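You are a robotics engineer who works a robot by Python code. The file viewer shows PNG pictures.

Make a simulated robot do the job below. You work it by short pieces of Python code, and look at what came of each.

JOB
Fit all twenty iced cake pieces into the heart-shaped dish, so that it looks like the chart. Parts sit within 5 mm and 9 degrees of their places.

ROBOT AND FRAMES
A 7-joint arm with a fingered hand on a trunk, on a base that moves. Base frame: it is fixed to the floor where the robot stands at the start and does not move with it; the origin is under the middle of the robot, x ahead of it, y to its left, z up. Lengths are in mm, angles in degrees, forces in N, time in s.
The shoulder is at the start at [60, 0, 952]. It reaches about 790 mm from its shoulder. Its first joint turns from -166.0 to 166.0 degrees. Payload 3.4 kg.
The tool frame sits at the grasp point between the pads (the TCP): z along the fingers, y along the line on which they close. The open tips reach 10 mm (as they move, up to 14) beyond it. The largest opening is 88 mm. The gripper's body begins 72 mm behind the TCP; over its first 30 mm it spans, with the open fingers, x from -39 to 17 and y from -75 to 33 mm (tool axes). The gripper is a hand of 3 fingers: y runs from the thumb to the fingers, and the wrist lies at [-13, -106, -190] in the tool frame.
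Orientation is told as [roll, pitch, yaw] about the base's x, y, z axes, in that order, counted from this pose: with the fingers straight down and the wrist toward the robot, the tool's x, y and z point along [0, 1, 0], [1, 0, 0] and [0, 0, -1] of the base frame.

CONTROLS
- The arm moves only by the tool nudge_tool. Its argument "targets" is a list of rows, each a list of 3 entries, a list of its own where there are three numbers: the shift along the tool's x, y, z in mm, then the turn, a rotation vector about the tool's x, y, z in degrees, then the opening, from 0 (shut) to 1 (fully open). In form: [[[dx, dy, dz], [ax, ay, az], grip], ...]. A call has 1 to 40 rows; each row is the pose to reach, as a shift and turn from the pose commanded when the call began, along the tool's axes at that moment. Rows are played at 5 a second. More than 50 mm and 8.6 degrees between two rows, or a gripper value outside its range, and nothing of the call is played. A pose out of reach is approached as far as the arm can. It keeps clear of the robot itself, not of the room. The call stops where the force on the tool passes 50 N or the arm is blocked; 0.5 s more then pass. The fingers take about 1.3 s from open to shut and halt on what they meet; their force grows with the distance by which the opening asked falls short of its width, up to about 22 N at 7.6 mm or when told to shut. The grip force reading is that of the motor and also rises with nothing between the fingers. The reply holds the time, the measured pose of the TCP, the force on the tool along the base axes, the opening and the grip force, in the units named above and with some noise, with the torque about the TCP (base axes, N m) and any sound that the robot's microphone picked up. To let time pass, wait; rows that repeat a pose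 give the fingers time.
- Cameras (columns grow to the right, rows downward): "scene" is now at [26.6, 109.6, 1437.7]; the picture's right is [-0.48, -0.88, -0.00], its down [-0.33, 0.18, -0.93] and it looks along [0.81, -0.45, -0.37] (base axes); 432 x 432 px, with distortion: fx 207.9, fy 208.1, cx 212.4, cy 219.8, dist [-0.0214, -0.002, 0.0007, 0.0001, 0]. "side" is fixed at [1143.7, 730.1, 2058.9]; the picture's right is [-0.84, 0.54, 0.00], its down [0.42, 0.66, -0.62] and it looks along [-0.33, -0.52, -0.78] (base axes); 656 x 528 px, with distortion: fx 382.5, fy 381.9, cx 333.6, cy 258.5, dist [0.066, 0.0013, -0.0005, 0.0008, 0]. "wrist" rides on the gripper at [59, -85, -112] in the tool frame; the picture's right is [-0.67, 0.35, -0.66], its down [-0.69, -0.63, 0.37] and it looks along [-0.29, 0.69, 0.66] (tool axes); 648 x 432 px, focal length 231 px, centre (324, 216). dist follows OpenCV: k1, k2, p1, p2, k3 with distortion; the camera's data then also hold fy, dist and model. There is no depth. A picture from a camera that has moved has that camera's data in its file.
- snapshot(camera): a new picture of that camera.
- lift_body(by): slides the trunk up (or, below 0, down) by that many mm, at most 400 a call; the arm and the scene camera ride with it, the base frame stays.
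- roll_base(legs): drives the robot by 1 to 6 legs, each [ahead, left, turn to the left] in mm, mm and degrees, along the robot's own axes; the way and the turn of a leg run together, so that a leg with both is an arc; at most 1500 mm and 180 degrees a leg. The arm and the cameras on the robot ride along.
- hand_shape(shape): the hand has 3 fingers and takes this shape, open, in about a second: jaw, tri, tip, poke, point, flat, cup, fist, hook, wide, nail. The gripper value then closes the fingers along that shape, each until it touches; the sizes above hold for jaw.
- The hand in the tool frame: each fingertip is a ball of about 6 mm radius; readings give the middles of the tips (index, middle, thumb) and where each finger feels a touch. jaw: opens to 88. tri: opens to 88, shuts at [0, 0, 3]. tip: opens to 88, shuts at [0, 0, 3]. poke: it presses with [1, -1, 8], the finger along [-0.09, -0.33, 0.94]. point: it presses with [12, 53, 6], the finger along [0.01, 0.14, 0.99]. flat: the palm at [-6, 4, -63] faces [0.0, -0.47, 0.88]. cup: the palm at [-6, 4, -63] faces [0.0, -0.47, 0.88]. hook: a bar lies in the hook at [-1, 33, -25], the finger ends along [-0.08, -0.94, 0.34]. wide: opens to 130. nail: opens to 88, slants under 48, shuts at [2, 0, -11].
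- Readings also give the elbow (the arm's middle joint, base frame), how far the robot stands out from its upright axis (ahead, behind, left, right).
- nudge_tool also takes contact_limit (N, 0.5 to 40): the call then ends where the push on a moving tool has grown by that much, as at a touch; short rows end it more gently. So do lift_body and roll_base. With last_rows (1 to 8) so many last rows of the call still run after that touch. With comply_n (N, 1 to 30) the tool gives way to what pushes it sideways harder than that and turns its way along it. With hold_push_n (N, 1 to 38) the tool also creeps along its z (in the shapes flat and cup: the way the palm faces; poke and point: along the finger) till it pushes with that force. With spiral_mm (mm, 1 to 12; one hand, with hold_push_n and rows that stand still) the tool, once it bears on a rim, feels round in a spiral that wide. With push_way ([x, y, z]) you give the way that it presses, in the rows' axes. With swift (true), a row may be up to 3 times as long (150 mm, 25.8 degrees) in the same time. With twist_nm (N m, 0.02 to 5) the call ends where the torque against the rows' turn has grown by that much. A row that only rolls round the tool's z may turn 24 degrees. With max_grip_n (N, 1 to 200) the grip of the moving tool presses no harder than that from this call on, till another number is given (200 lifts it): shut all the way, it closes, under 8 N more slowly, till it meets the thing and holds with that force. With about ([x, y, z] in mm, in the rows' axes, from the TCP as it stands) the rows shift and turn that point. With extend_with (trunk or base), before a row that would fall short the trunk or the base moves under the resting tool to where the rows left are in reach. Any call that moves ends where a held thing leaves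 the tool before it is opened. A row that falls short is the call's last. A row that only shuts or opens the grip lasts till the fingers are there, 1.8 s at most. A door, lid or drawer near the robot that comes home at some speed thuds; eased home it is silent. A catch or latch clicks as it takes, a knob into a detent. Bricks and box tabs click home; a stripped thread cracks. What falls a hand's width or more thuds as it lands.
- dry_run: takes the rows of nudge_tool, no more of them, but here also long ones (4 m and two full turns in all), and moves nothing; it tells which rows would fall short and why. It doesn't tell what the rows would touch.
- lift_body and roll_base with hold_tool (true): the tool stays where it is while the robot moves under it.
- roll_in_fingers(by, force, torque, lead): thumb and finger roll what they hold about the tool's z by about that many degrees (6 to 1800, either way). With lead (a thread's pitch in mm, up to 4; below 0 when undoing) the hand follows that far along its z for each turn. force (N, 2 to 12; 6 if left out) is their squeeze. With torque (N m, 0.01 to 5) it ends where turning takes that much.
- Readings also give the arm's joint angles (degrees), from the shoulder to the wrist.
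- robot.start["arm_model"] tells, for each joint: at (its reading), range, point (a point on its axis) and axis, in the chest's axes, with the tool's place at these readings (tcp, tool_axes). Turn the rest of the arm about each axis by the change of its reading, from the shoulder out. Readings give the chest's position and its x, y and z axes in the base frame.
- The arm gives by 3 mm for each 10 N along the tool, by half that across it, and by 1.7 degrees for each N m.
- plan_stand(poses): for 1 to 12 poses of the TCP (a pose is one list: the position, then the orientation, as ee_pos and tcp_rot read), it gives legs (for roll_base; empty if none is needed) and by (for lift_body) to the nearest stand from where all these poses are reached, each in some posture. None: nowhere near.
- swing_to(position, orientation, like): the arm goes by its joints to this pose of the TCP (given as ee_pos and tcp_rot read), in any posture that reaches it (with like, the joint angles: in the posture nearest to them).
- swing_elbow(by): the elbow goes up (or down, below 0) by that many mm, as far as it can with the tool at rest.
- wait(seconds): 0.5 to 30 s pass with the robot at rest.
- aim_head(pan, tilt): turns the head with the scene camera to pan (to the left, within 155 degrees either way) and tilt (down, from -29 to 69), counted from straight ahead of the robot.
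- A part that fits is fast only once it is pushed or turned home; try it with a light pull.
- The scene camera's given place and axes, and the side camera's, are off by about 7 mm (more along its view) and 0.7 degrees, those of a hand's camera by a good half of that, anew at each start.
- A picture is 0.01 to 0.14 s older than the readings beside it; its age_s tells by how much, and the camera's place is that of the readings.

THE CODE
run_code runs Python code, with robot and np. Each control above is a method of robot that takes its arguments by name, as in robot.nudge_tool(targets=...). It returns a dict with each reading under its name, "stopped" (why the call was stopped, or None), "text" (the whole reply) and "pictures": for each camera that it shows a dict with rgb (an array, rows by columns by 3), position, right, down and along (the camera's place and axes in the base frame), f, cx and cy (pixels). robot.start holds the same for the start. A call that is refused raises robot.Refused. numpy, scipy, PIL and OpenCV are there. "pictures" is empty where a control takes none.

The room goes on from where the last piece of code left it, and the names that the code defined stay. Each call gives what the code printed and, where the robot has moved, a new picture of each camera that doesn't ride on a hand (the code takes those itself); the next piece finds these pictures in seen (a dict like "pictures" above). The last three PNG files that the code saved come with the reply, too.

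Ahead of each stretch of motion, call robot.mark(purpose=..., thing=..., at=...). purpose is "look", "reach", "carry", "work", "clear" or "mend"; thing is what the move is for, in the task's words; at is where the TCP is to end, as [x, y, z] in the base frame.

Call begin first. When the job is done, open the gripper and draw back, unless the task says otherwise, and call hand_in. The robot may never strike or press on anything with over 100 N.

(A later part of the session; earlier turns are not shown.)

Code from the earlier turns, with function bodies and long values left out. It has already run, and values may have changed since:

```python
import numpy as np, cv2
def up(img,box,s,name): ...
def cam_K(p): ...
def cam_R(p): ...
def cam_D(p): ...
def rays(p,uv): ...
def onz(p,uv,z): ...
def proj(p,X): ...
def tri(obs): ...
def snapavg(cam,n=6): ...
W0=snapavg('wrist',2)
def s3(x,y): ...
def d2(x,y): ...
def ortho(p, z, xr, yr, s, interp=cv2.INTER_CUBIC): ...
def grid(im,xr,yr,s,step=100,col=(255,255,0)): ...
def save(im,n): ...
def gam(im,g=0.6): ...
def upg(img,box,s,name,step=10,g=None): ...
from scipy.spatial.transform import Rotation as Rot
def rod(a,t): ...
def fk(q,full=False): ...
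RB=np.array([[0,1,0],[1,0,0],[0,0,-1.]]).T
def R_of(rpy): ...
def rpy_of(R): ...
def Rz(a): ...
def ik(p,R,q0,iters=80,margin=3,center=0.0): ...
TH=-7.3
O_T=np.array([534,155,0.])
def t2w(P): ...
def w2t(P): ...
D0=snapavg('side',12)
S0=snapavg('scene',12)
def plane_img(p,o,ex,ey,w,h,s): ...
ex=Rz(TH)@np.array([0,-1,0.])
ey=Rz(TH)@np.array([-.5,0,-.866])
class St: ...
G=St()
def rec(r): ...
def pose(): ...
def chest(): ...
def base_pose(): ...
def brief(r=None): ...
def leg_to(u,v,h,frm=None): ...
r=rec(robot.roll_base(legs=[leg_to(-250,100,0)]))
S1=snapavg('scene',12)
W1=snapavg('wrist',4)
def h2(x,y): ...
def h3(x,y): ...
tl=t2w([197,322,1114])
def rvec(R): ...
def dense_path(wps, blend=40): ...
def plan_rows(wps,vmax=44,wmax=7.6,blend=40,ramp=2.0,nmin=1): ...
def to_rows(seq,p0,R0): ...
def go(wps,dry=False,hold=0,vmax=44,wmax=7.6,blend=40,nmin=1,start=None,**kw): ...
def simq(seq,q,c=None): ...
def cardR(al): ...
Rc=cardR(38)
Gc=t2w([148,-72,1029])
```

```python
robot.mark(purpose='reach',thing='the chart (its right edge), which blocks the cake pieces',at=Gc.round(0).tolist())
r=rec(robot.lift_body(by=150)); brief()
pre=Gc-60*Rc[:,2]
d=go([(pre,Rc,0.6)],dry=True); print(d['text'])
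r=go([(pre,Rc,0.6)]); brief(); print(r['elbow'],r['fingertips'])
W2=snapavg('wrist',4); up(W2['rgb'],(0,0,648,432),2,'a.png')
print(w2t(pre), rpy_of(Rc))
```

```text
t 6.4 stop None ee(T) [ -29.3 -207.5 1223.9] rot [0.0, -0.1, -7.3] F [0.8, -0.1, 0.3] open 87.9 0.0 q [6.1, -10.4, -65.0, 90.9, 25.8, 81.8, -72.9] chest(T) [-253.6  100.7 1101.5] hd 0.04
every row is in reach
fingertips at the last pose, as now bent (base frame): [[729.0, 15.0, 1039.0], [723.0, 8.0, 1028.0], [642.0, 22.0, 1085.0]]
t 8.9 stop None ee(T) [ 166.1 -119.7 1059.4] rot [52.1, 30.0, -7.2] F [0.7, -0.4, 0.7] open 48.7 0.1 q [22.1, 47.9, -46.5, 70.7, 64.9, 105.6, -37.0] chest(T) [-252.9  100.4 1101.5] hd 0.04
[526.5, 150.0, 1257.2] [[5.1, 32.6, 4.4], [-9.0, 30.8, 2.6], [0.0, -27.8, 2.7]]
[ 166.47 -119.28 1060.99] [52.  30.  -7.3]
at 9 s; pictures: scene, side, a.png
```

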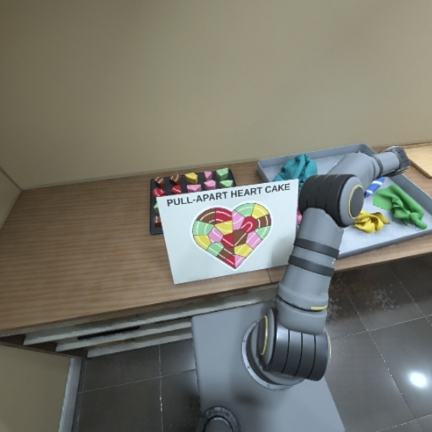

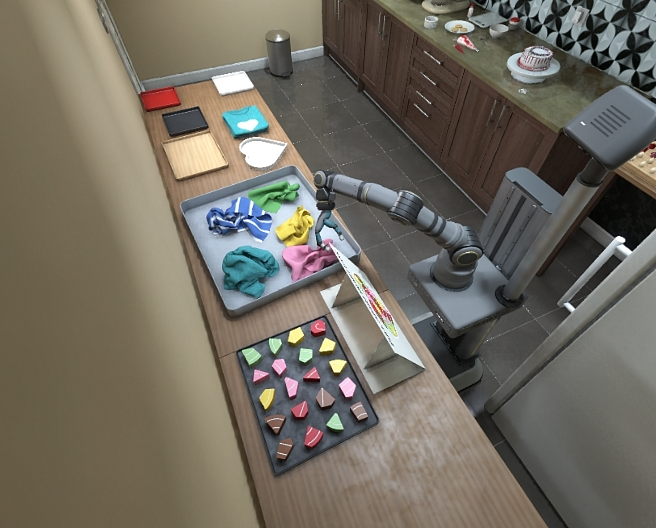

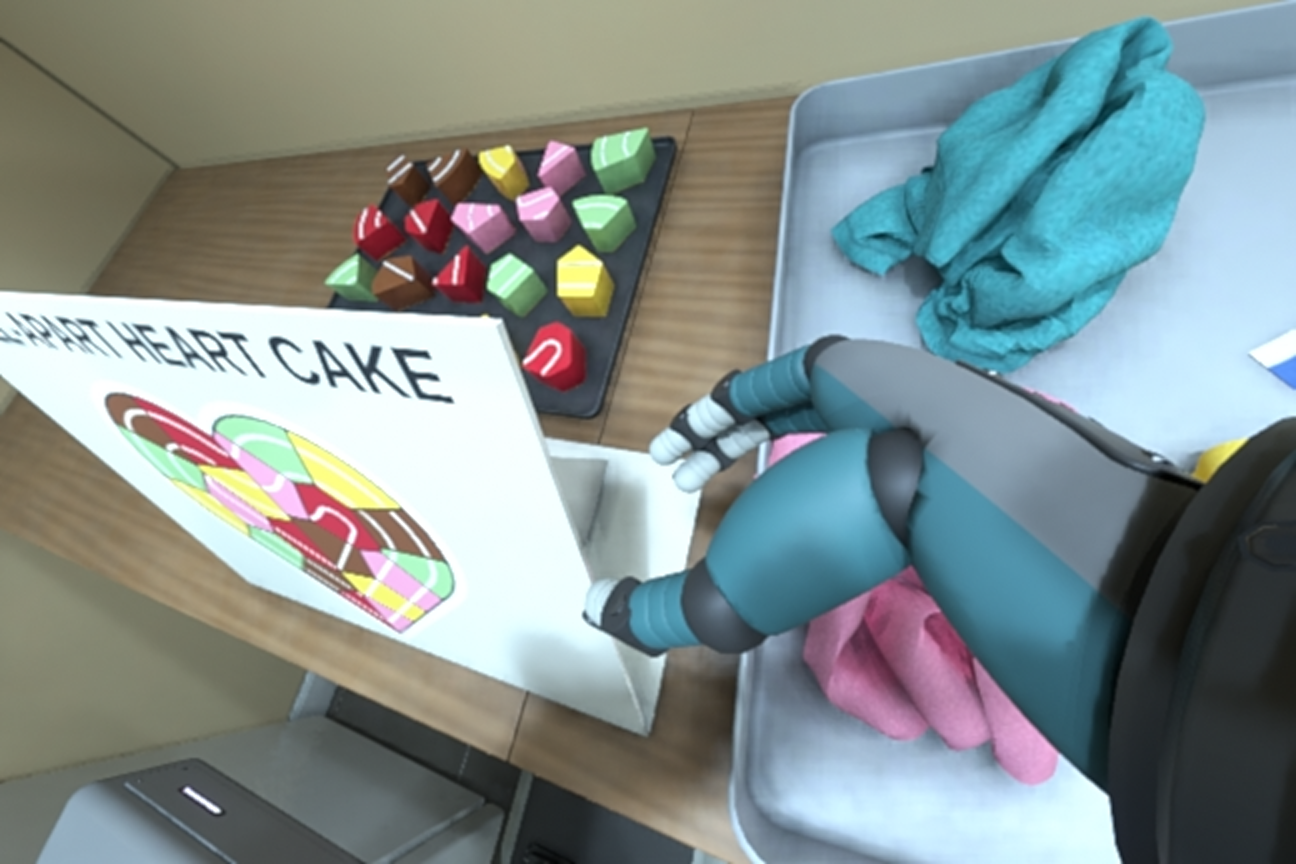

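```python
for nm,ob in {'tr':[(W1,h2(695,24)),(W2,h2(497,320))],
 'br':[(W1,h2(356,395)),(W2,h2(645,735))],
 'tip':[(W1,h2(46,94)),(W2,h2(403,632))],
 'seam':[(W1,h2(132,325)),(W2,h2(508,762))],
 'seam2':[(W1,h2(220,288)),(W2,h2(527,692))],
 }.items():
    X,e=tri(ob);print(nm,w2t(X).round(1),e)
p,R=pose()
print('cam in tool',R.T@(W2['position']-p), (cam_R(W2)@R))
print(proj(W2,[p+R@np.array(f) for f in G.last['fingertips']])*2+.5)
```

```text
tr [ 202.   -89.5 1118.7] [array([-0.1,  3.1]), array([-4.8, -2.1])]
br [ 50.8 -90.1 857.9] [array([0.7, 0.8]), array([-0.9, -0.4])]
tip [ 60.4 118.5 874.4] [array([3., 4.]), array([-2.4, -0.4])]
seam [  1.    6.5 852.2] [array([2.1, 2.2]), array([-1.8, -0.5])]
seam2 [ 48.2   5.2 856.2] [array([1.5, 1.8]), array([-1.5, -0.4])]
cam in tool [  59.03  -84.7  -112.8 ] [[-0.67  0.35 -0.66]
 [-0.69 -0.63  0.36]
 [-0.29  0.69  0.66]]
[[648.5  448.14]
 [674.68 474.63]
 [591.   595.22]]
at 9 s; pictures: none, as the robot has not moved
```

```python
Gc=t2w([151.5,-68,1029])
r=go([(Gc,Rc,0.35)],vmax=25); brief()
r=go([(Gc,Rc,0.0)],hold=2); brief(); print(r['text'])
W3=snapavg('wrist',3); up(W3['rgb'],(0,0,648,432),2,'a.png')
```

```text
t 10.6 stop None ee(T) [ 151.9  -67.  1029.5] rot [51.9, 29.8, -7.2] F [-0.6, 0.7, -0.1] open 31.2 0.1 q [12.2, 40.1, -47.3, 90.2, 61.9, 96.1, -42.5] chest(T) [-252.9  100.6 1101.5] hd 0.04
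t 13.1 stop None ee(T) [ 152.1  -67.7 1028.9] rot [52.1, 30.3, -7.3] F [-0.3, -0.9, -0.7] open 0.0 22.4 q [12.4, 40.3, -47.3, 90.0, 61.7, 96.1, -42.4] chest(T) [-252.8  100.5 1101.5] hd 0.04
time: 13.1
ee_pos: [676.3, 68.5, 1028.9]
tcp_rot: [52.1, 30.3, -7.3]
wrist_force: [-0.3, -0.9, -0.7]
mean force: [-0.12, -0.18, 0.13]
torque: [-0.06, -0.03, -0.01]
opening: 0.0
finger_force: 22.4
shape: jaw
fingertips: [[6.1, 3.9, 2.8], [-5.1, 3.5, 2.7], [0.7, -5.5, 2.0]]
touch: [[6.7, 0.6, 2.8], [-4.9, 0.7, 3.1], [0.9, -1.8, 2.1]]
joint angles: [12.4, 40.3, -47.3, 90.0, 61.7, 96.1, -42.4]
elbow: [522.5, 193.2, 1283.7]
joints allow a turn about the tool's z of: [100.0, -80.0]
trunk travel left (down, up): [-575.0, 15.0]
robot x, y, heading: [300.1, 285.5, -7.4]
stands out: [460.0, 270.0, 273.0, 380.0]
chest position: [296.0, 286.8, 1101.5]
chest axes: [[0.992, -0.1263, 0.0001], [0.1263, 0.992, 0.0], [-0.0001, 0.0, 1.0]]
head pan, tilt: [-10.1, 51.9]
at 13 s; pictures: scene, side, a.png
```

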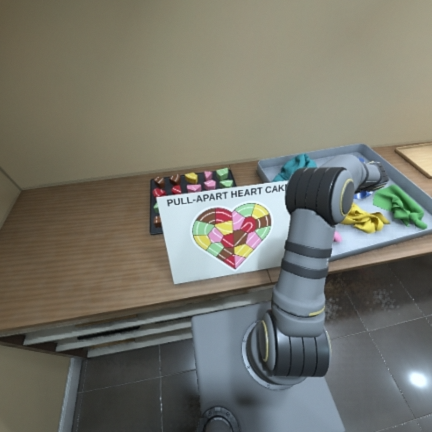

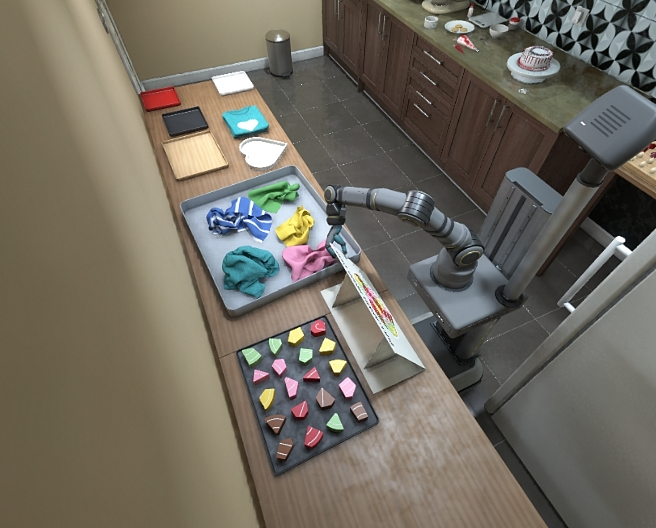

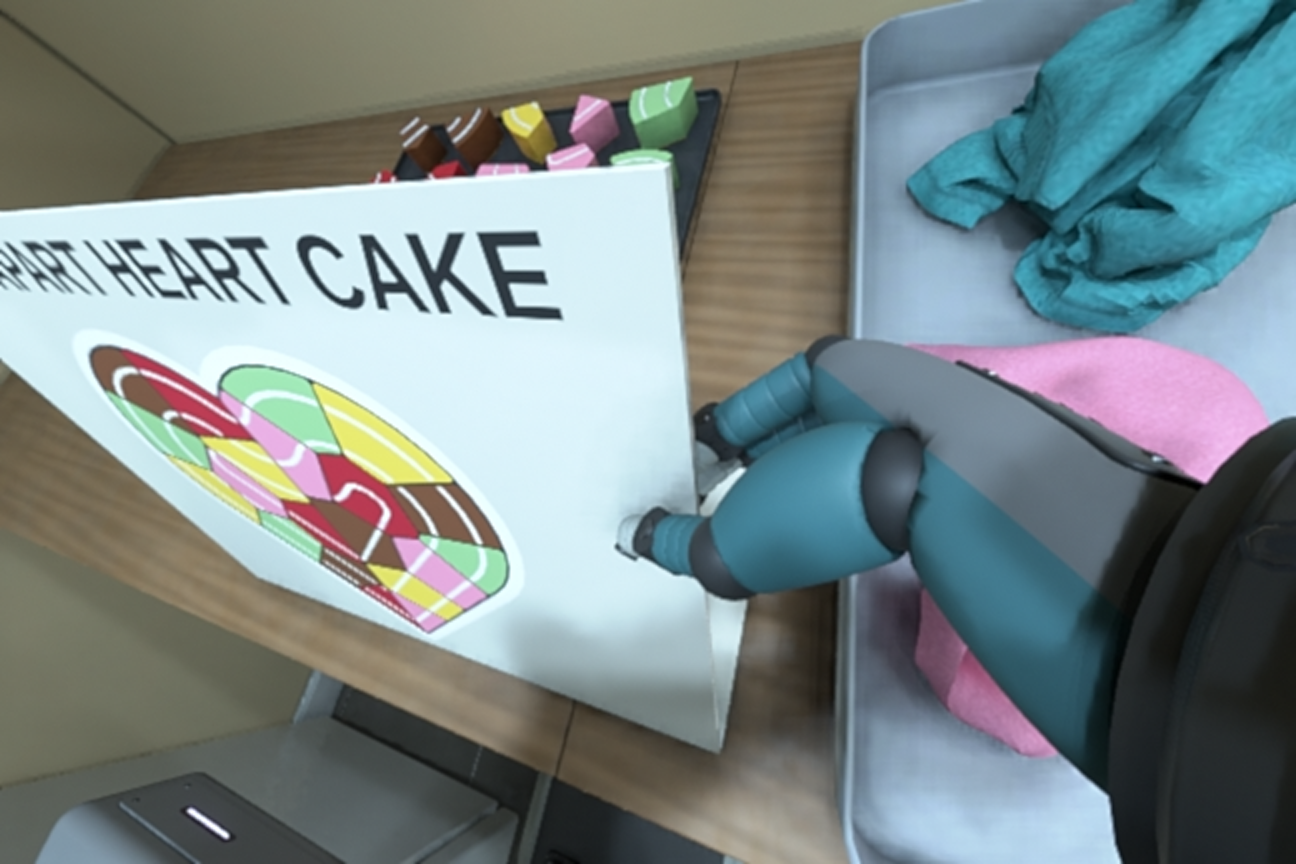

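```python
robot.mark(purpose='carry',thing='the chart, slid aside to uncover the cake pieces',at=t2w([148,470,1030]).round(0).tolist())
r=go([(t2w([151,-38,1030]),Rc,0.0)],vmax=5,contact_limit=10); brief(); print(r['text'])
W4=snapavg('wrist',3); up(W4['rgb'],(0,0,648,432),2,'a.png')
```

```text
t 15.2 stop None ee(T) [ 150.9  -38.8 1029.6] rot [51.9, 29.7, -7.1] F [0.2, -0.4, 0.0] open 0.0 21.7 q [7.3, 35.4, -47.5, 96.9, 60.8, 92.1, -42.0] chest(T) [-252.9  100.6 1101.5] hd 0.04
time: 15.2
ee_pos: [678.7, 97.3, 1029.6]
tcp_rot: [51.9, 29.7, -7.1]
wrist_force: [0.2, -0.4, 0.0]
torque: [-0.01, -0.06, 0.01]
opening: 0.0
finger_force: 21.7
shape: jaw
fingertips: [[4.2, 3.6, 3.2], [-12.4, 4.4, 2.6], [-0.5, -5.2, 2.1]]
touch: [[3.8, 1.1, 3.6], [-11.7, 0.9, 3.3], [-0.8, -1.6, 2.3]]
joint angles: [7.3, 35.4, -47.5, 96.9, 60.8, 92.1, -42.0]
elbow: [513.7, 212.6, 1299.8]
joints allow a turn about the tool's z of: [100.0, -100.0]
trunk travel left (down, up): [-575.0, 15.0]
robot x, y, heading: [300.1, 285.5, -7.4]
stands out: [459.0, 270.0, 273.0, 351.0]
chest position: [295.9, 286.9, 1101.5]
chest axes: [[0.992, -0.1263, 0.0002], [0.1263, 0.992, 0.0], [-0.0002, 0.0001, 1.0]]
head pan, tilt: [-10.1, 51.9]
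at 15 s; pictures: scene, side, a.png
```

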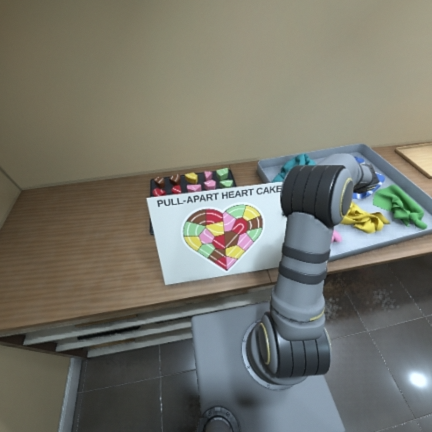

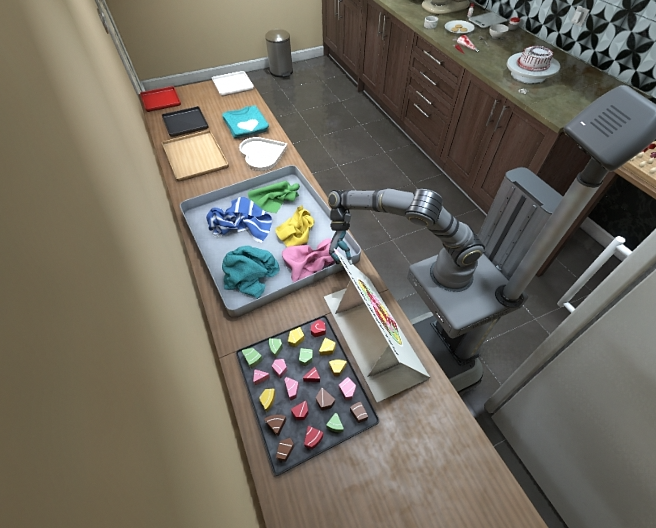

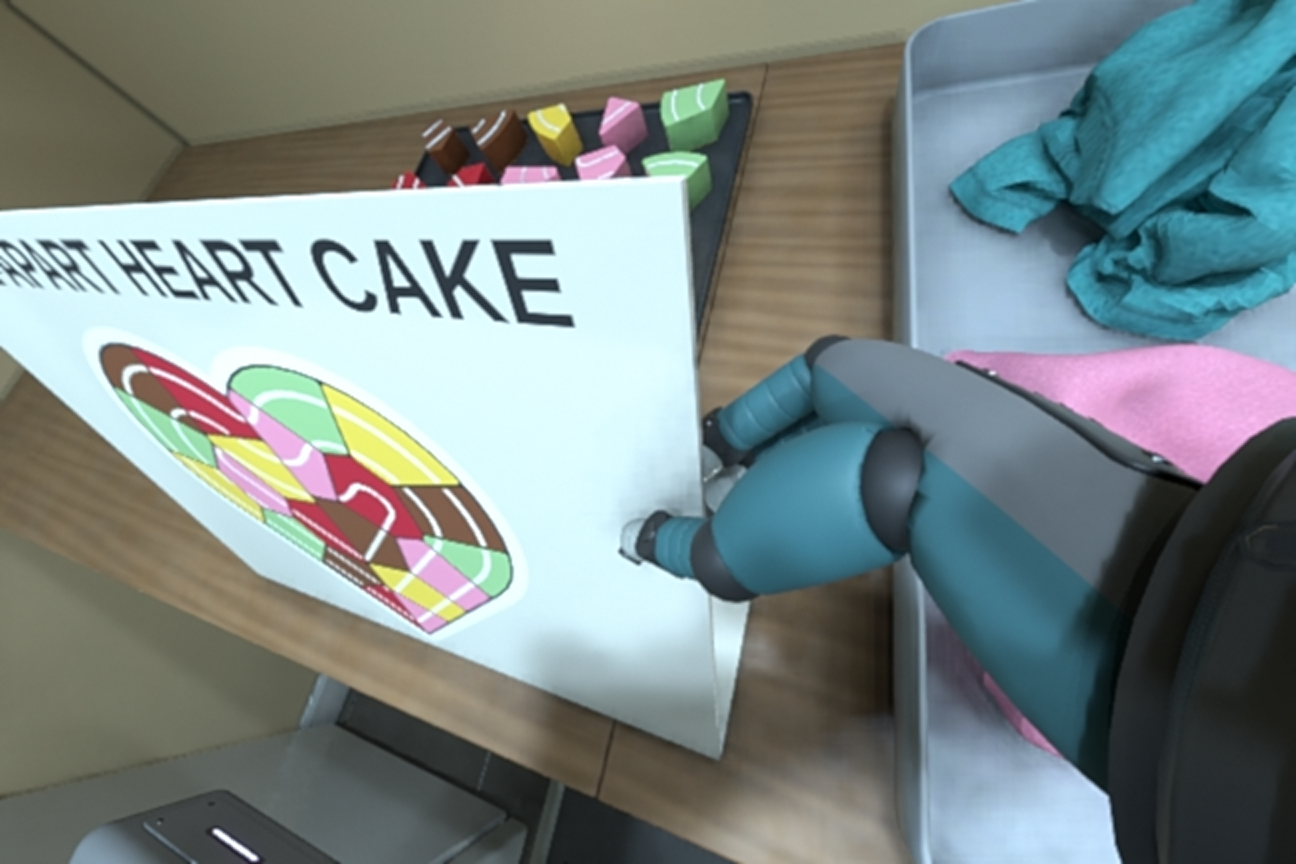

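```python
r=go([(t2w([150,130,1030]),Rc,0.0)],vmax=18); brief(); print(r.get('touch'))
W5=snapavg('wrist',3); up(W5['rgb'],(0,0,648,432),2,'a.png')
D=snapavg('side',3); xr_=(450,1300); yr_=(-100,900)
def orthoT(p,z,ur,vr,s,interp=cv2.INTER_CUBIC):
    us=np.arange(ur[1],ur[0],-1/s); vs=np.arange(vr[1],vr[0],-1/s)
    U,V=np.meshgrid(us,vs,indexing='ij')
    Pw=t2w(np.c_[U.ravel(),V.ravel(),np.full(U.size,z)])
    uv=proj(p,Pw); uv[((Pw-np.array(p['position']))@cam_R(p)[2])<1]=-100
    m=uv.reshape(U.shape+(2,)).astype(np.float32)
    return cv2.remap(p['rgb'],m[...,0],m[...,1],interp)
save(grid(orthoT(D,852,(-50,700),(-250,900),1.1),(-50,700),(-250,900),1.1),'b.png')
```

```text
t 18.3 stop None ee(T) [ 150.2  130.3 1030.9] rot [51.9, 30.0, -7.6] F [0.8, -0.4, -1.1] open 0.0 22.2 q [-20.2, 11.8, -45.6, 122.4, 58.8, 66.7, -28.0] chest(T) [-253.1  100.9 1101.6] hd 0.04
[[5.1, 1.3, 2.9], [-8.2, 1.3, 3.3], [0.2, -2.3, 2.1]]
at 18 s; pictures: scene, side, a.png, b.png
```

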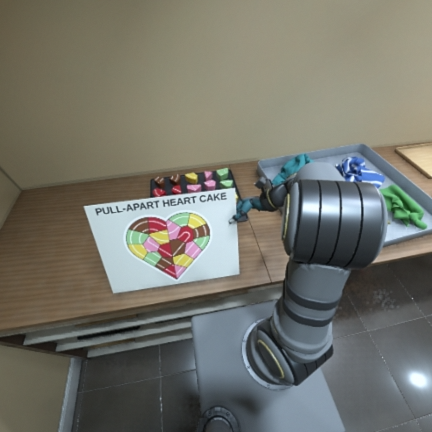

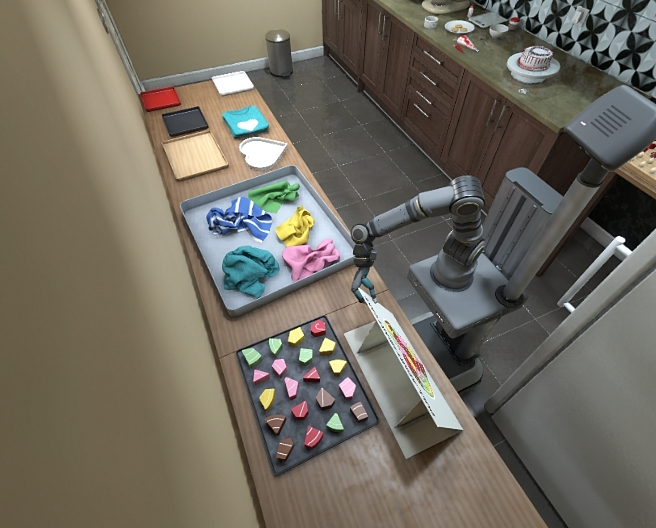

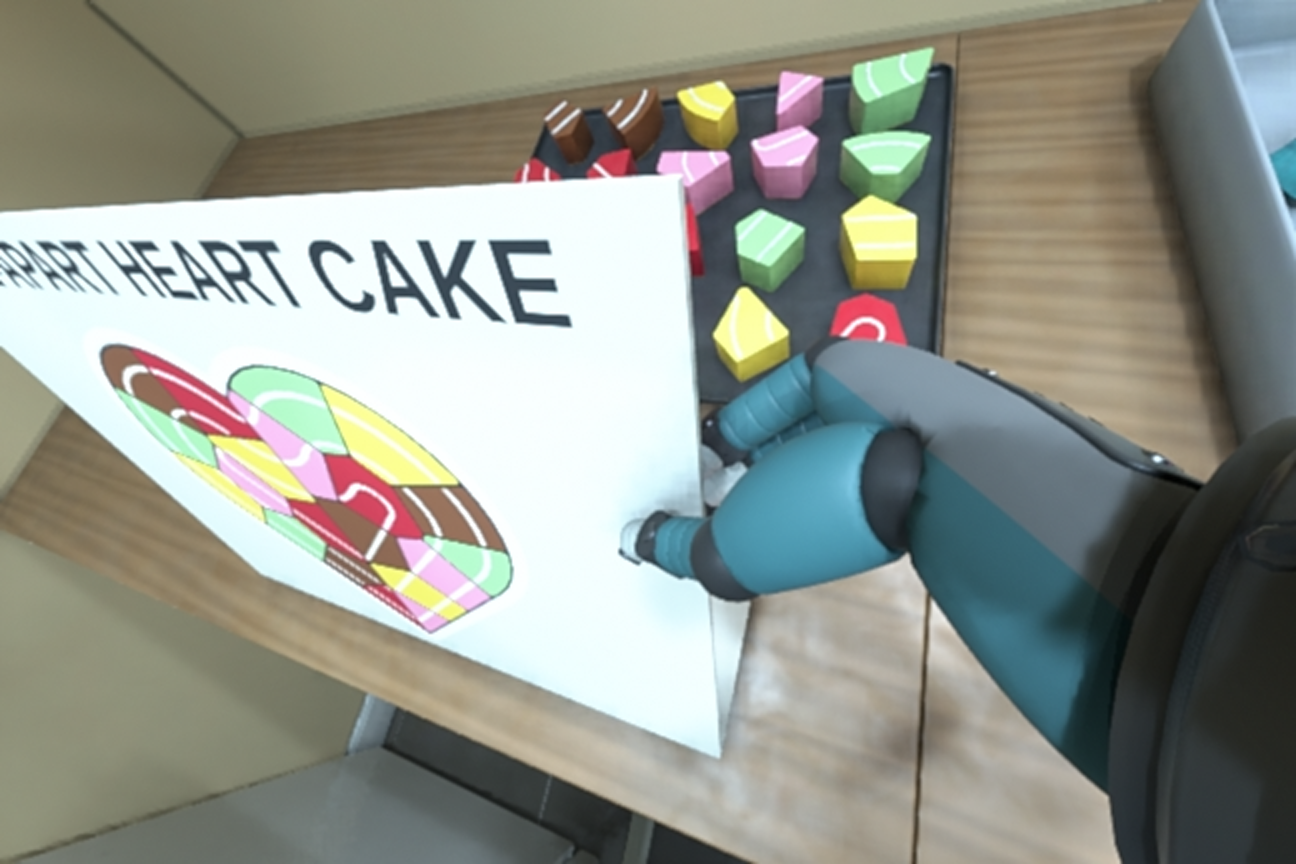

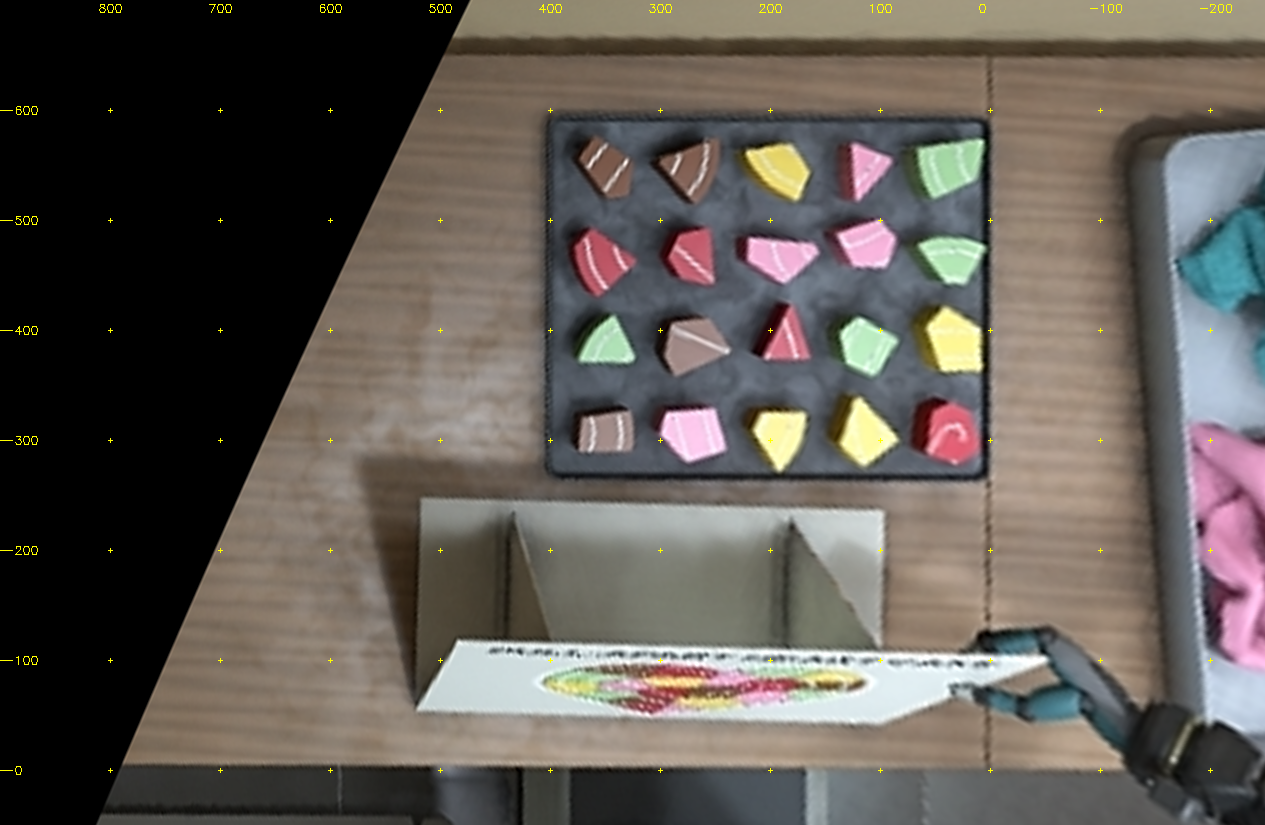

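```python
tg=t2w([150,510,1030])
robot.mark(purpose='carry',thing='the chart, slid aside to uncover the cake pieces',at=tg.round(0).tolist())
print(go([(tg,Rc,0.0)],vmax=24,dry=True)['text'])
r=go([(tg,Rc,0.0)],vmax=24); brief(); print(r.get('touch'),r['elbow'])
W6=snapavg('wrist',6); up(W6['rgb'],(0,0,648,432),2,'a.png')
D=snapavg('side',3); S2=snapavg('scene',8)
save(grid(orthoT(S2,852,(-50,700),(-250,1100),1.0),(-50,700),(-250,1100),1.0),'b.png')
```

```text
every row is in reach
fingertips at the last pose, as now bent (base frame): [[754.0, 646.0, 1031.0], [748.0, 639.0, 1022.0], [744.0, 644.0, 1033.0]]
t 22.5 stop None ee(T) [ 151.4  510.3 1030.2] rot [51.9, 30.0, -7.7] F [0.7, -0.7, -0.4] open 0.0 21.7 q [-57.7, 22.3, -21.2, 105.4, 66.2, 27.4, 17.3] chest(T) [-252.9  101.  1102.1] hd 0.04
[[2.7, 1.0, 1.7], [-8.9, 0.3, 3.0], [-0.7, -2.8, 1.9]] [449.2, 367.7, 1331.2]
at 23 s; pictures: scene, side, a.png, b.png
```

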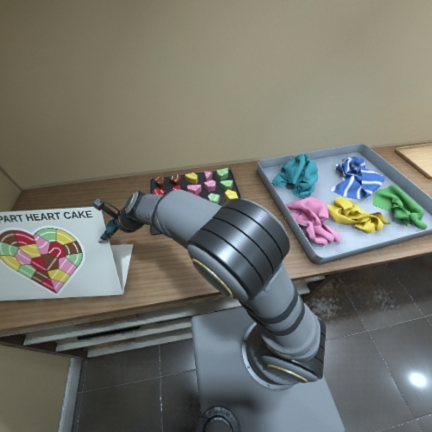

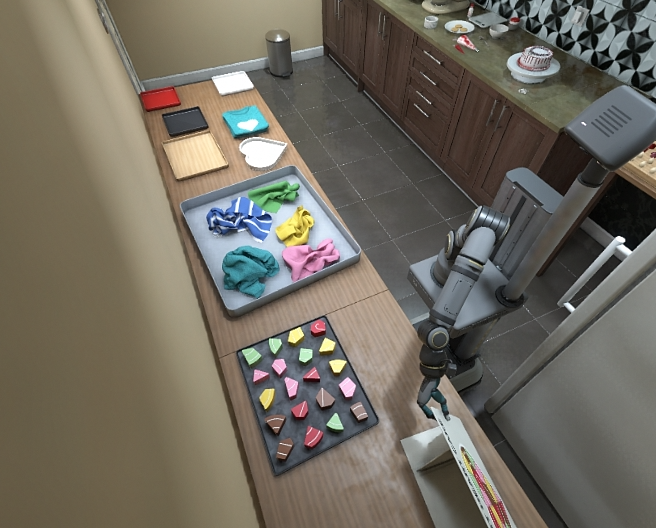

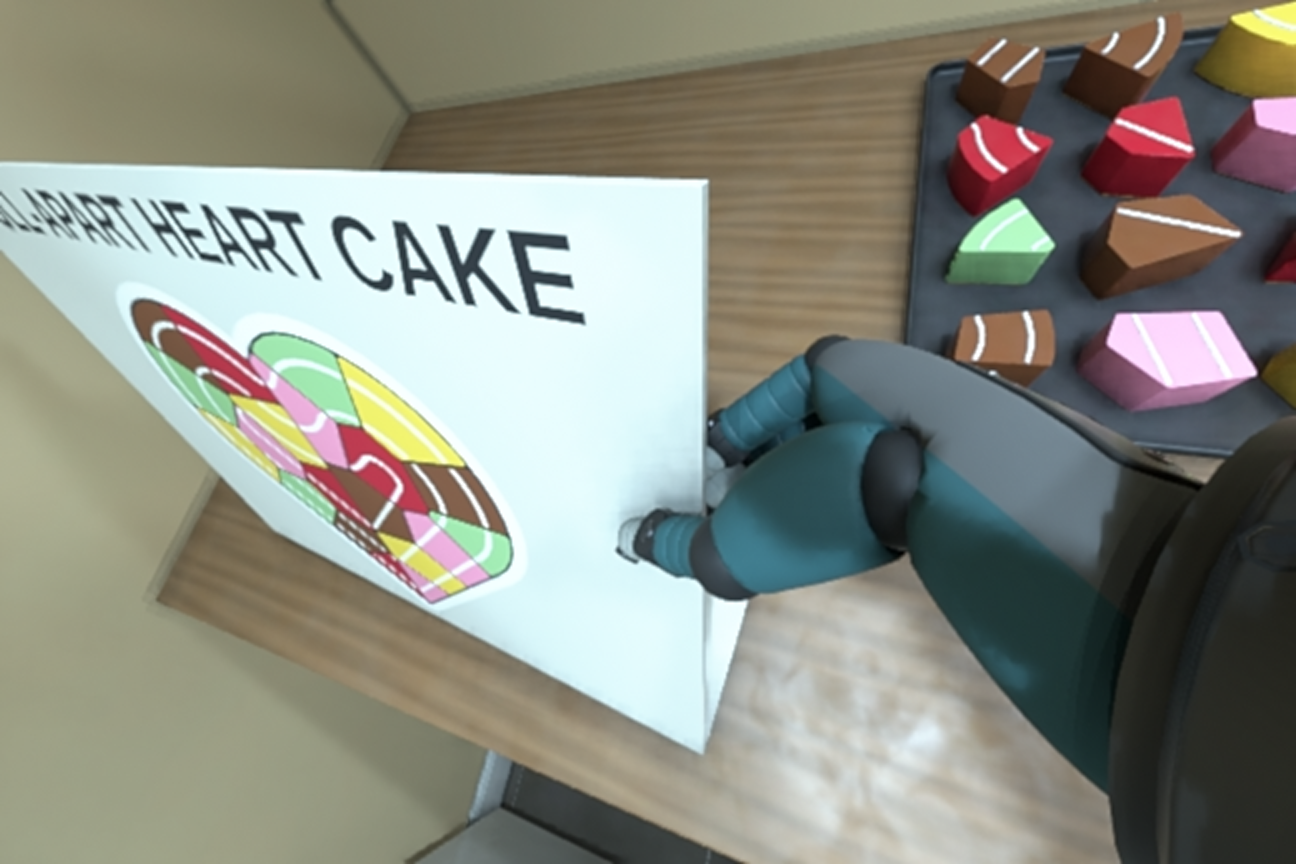

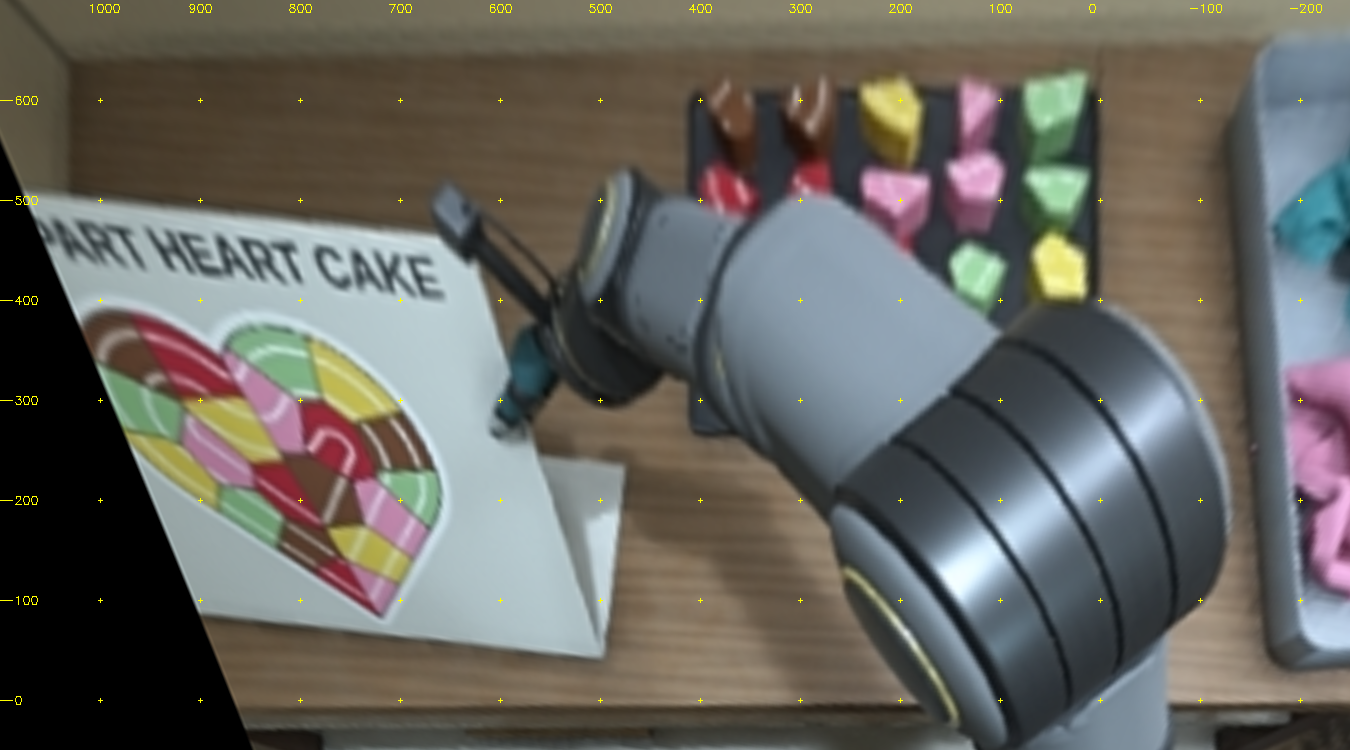

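```python
upg(W6['rgb'],(440,0,648,240),5,'a.png',g=.7)
upg(W2['rgb'],(150,50,360,230),6,'b.png',g=.7)
upg(W5['rgb'],(250,10,500,230),5,'c.png',g=.7)
```

```text
at 23 s; pictures: a.png, b.png, c.png
```

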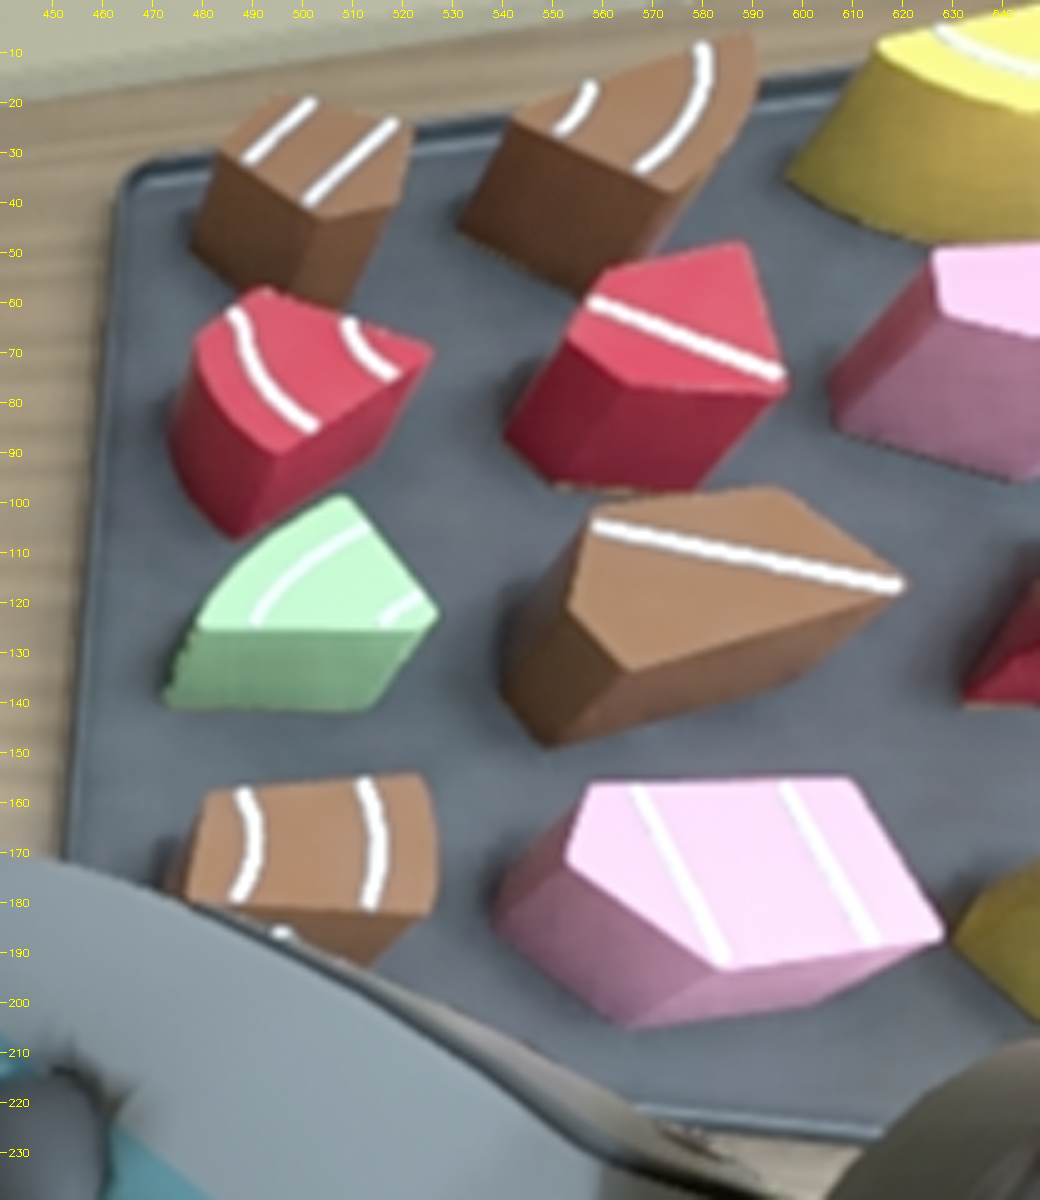

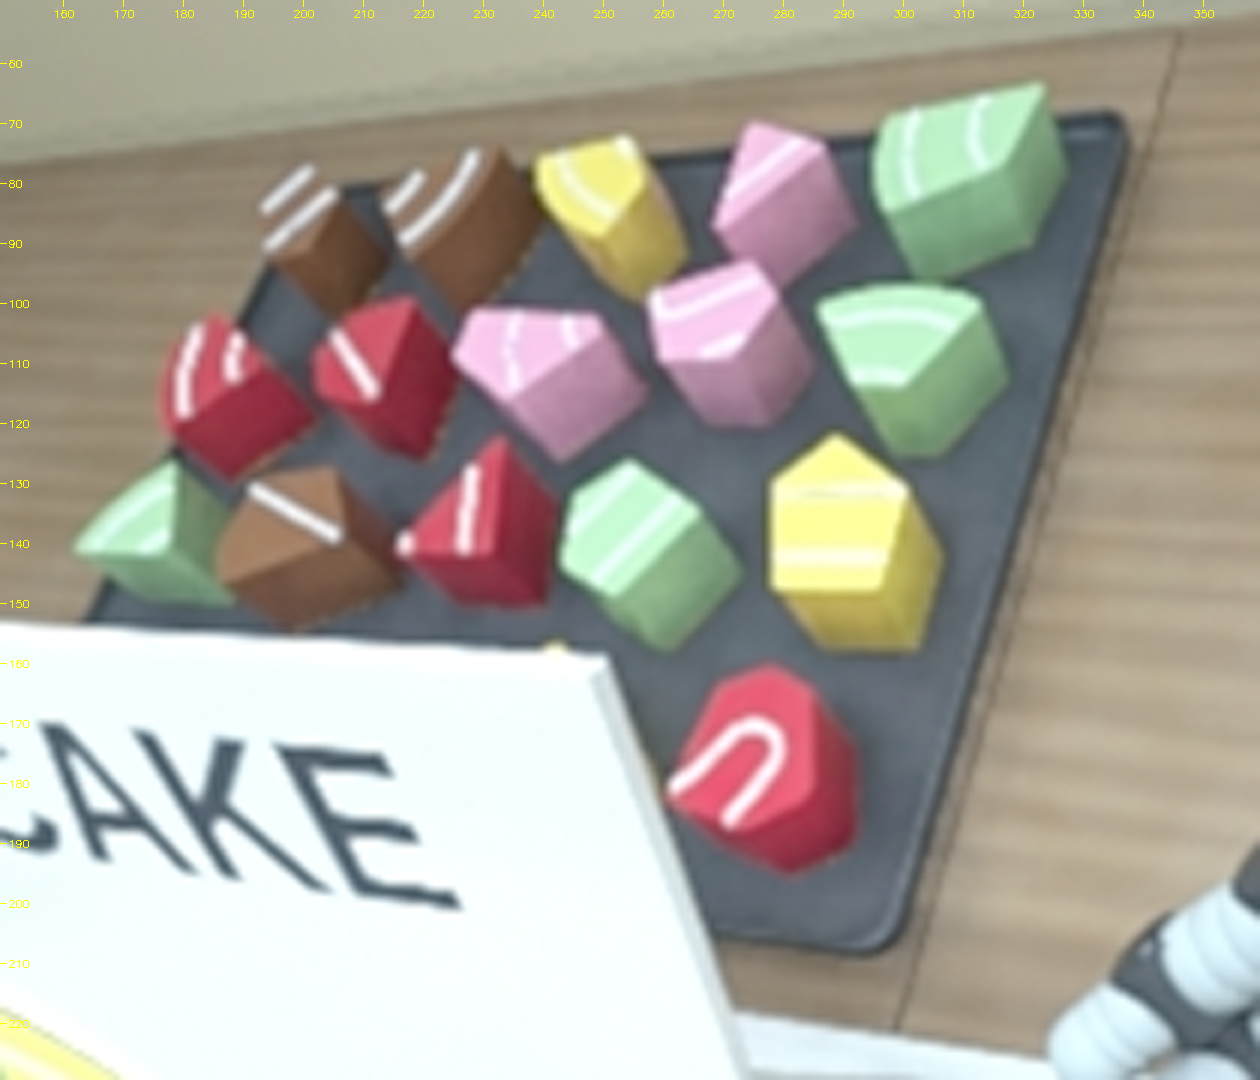

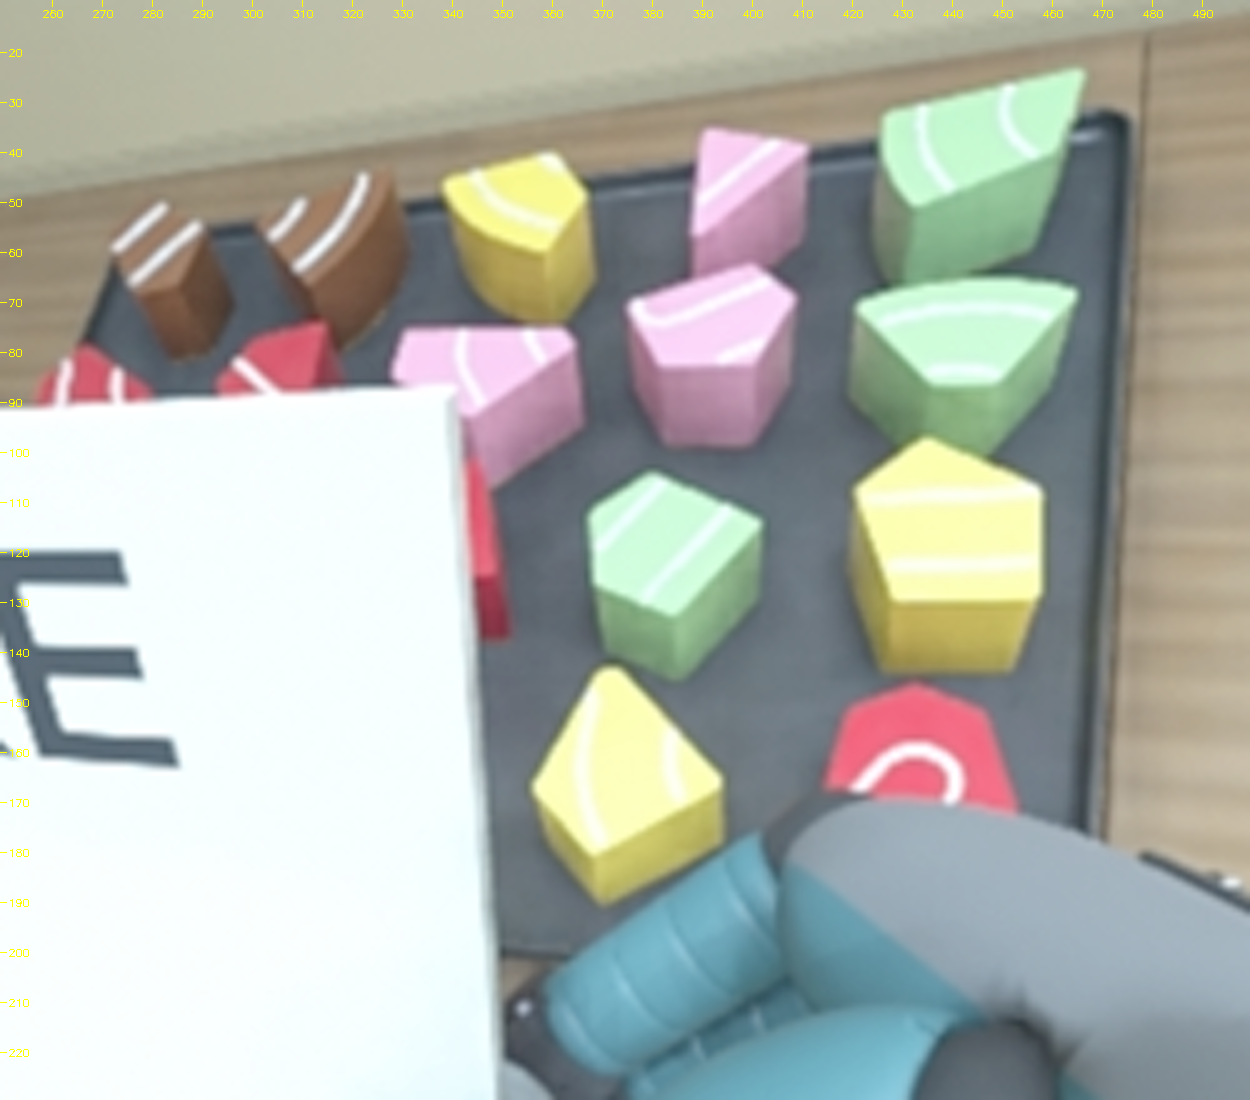

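```python
for nm,ob in {'red top':[(W6,(526,69.7)),(W2,(193.3,110.5))],
'red top2':[(W6,(495,90.2)),(W2,(179.5,121.5))],
'red bot2':[(W6,(486.5,107.2)),(W2,(187.5,129.3))],
'brown top':[(W6,(566,133.5)),(W2,(187.5,147.3))],
'brown bot':[(W6,(549.5,149)),(W2,(197.5,154.3))],
'green top':[(W5,(384.5,132.3)),(W2,(251,148.7))],
'green bot':[(W5,(384.8,145.5)),(W2,(260.5,158))],
'tray fr':[(W5,(473,33)),(W2,(336,69))],
'seam far':[(W5,(479,16.5)),(W2,(346,55))],
 }.items():
    X,e=tri(ob);print(nm,w2t(X).round(1),e)
print(w2t(onz(W6,[(570,222),(615,227),(452,165),(462,45),(475,30),(600,13)],858)).round(0))
print(w2t(onz(W2,[(272,206),(290,208),(300,201),(337,75)],858)).round(0))
print(w2t(onz(W5,[(350,201),(470,170)],858)).round(0))
```

```text
red top [465.2 337.8 890.2] [array([-0.6,  2.4]), array([-0.4, -1.3])]
red top2 [436.4 370.8 886.6] [array([-0.4,  2.2]), array([-0.4, -1.2])]
red bot2 [434.6 372.4 860. ] [array([-0.2,  1.3]), array([-0.2, -0.7])]
brown top [364.4 300.8 888.5] [array([-0.6,  2.4]), array([-0.3, -1.3])]
brown bot [365.4 301.9 859.3] [array([-0.3,  1.4]), array([-0.1, -0.8])]
green top [361.8 125.8 893.9] [array([0. , 0.6]), array([-0.1, -0.5])]
green bot [364.7 127.4 859. ] [array([0. , 0.7]), array([-0.1, -0.5])]
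tray fr [591.3  17.7 862.4] [array([-0. ,  0.4]), array([-0. , -0.3])]
seam far [643.    8.7 854. ] [array([-0.1,  0.6]), array([-0.1, -0.5])]
[[271. 286. 858.]
 [270. 248. 858.]
 [338. 410. 858.]
 [574. 411. 858.]
 [607. 393. 858.]
 [609. 233. 858.]]
[[265.  64. 858.]
 [266.  27. 858.]
 [282.  12. 858.]
 [578.  13. 858.]]
[[266. 163. 858.]
 [331.   8. 858.]]
at 23 s; pictures: none, as the robot has not moved
```

```python
def RT(yaw,tilt=0):
    # fingers down, yaw in table frame, tilt forward about the tool's x
    return Rz(TH+yaw)@Rot.from_euler('y',-tilt,degrees=True).as_matrix()@RB
p,R=pose()
robot.mark(purpose='clear',thing='the chart',at=(p-60*Rc[:,2]).round(0).tolist())
r=go([(p,Rc,0.4)]); brief()
hov=t2w([255,215,945])
robot.mark(purpose='reach',thing='the near rim of the tray of cake pieces',at=t2w([272,225,866]).round(0).tolist())
wps=[(p-70*Rc[:,2],Rc,0.4),(t2w([215,300,1020]),RT(0,8),0.35),(hov,RT(0,12),0.3)]
print(go(wps,dry=True)['text'])
r=go(wps); brief(); print(r['fingertips'])
W7=snapavg('wrist',6); up(W7['rgb'],(0,0,648,432),2,'a.png')
```

```text
t 24.9 stop None ee(T) [ 151.   510.3 1030. ] rot [51.8, 30.1, -7.1] F [-0.4, 0.3, -0.6] open 35.5 0.0 q [-57.5, 22.4, -21.1, 105.2, 66.1, 27.9, 17.0] chest(T) [-252.9  101.1 1102.1] hd 0.04
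every row is in reach
fingertips at the last pose, as now bent (base frame): [[839.0, 338.0, 946.0], [836.0, 324.0, 946.0], [792.0, 339.0, 937.0]]
t 28.5 stop None ee(T) [254.  214.4 943.1] rot [0.3, -11.8, -7.6] F [-0.5, 0.1, -0.1] open 27.7 0.0 q [-70.7, 30.4, -57.0, 126.6, -22.8, -11.1, 52.9] chest(T) [-252.9  100.9 1102.1] hd 0.04
[[4.9, 18.6, 3.0], [-8.9, 20.4, 3.0], [-0.1, -20.3, 2.1]]
at 28 s; pictures: scene, side, a.png
```

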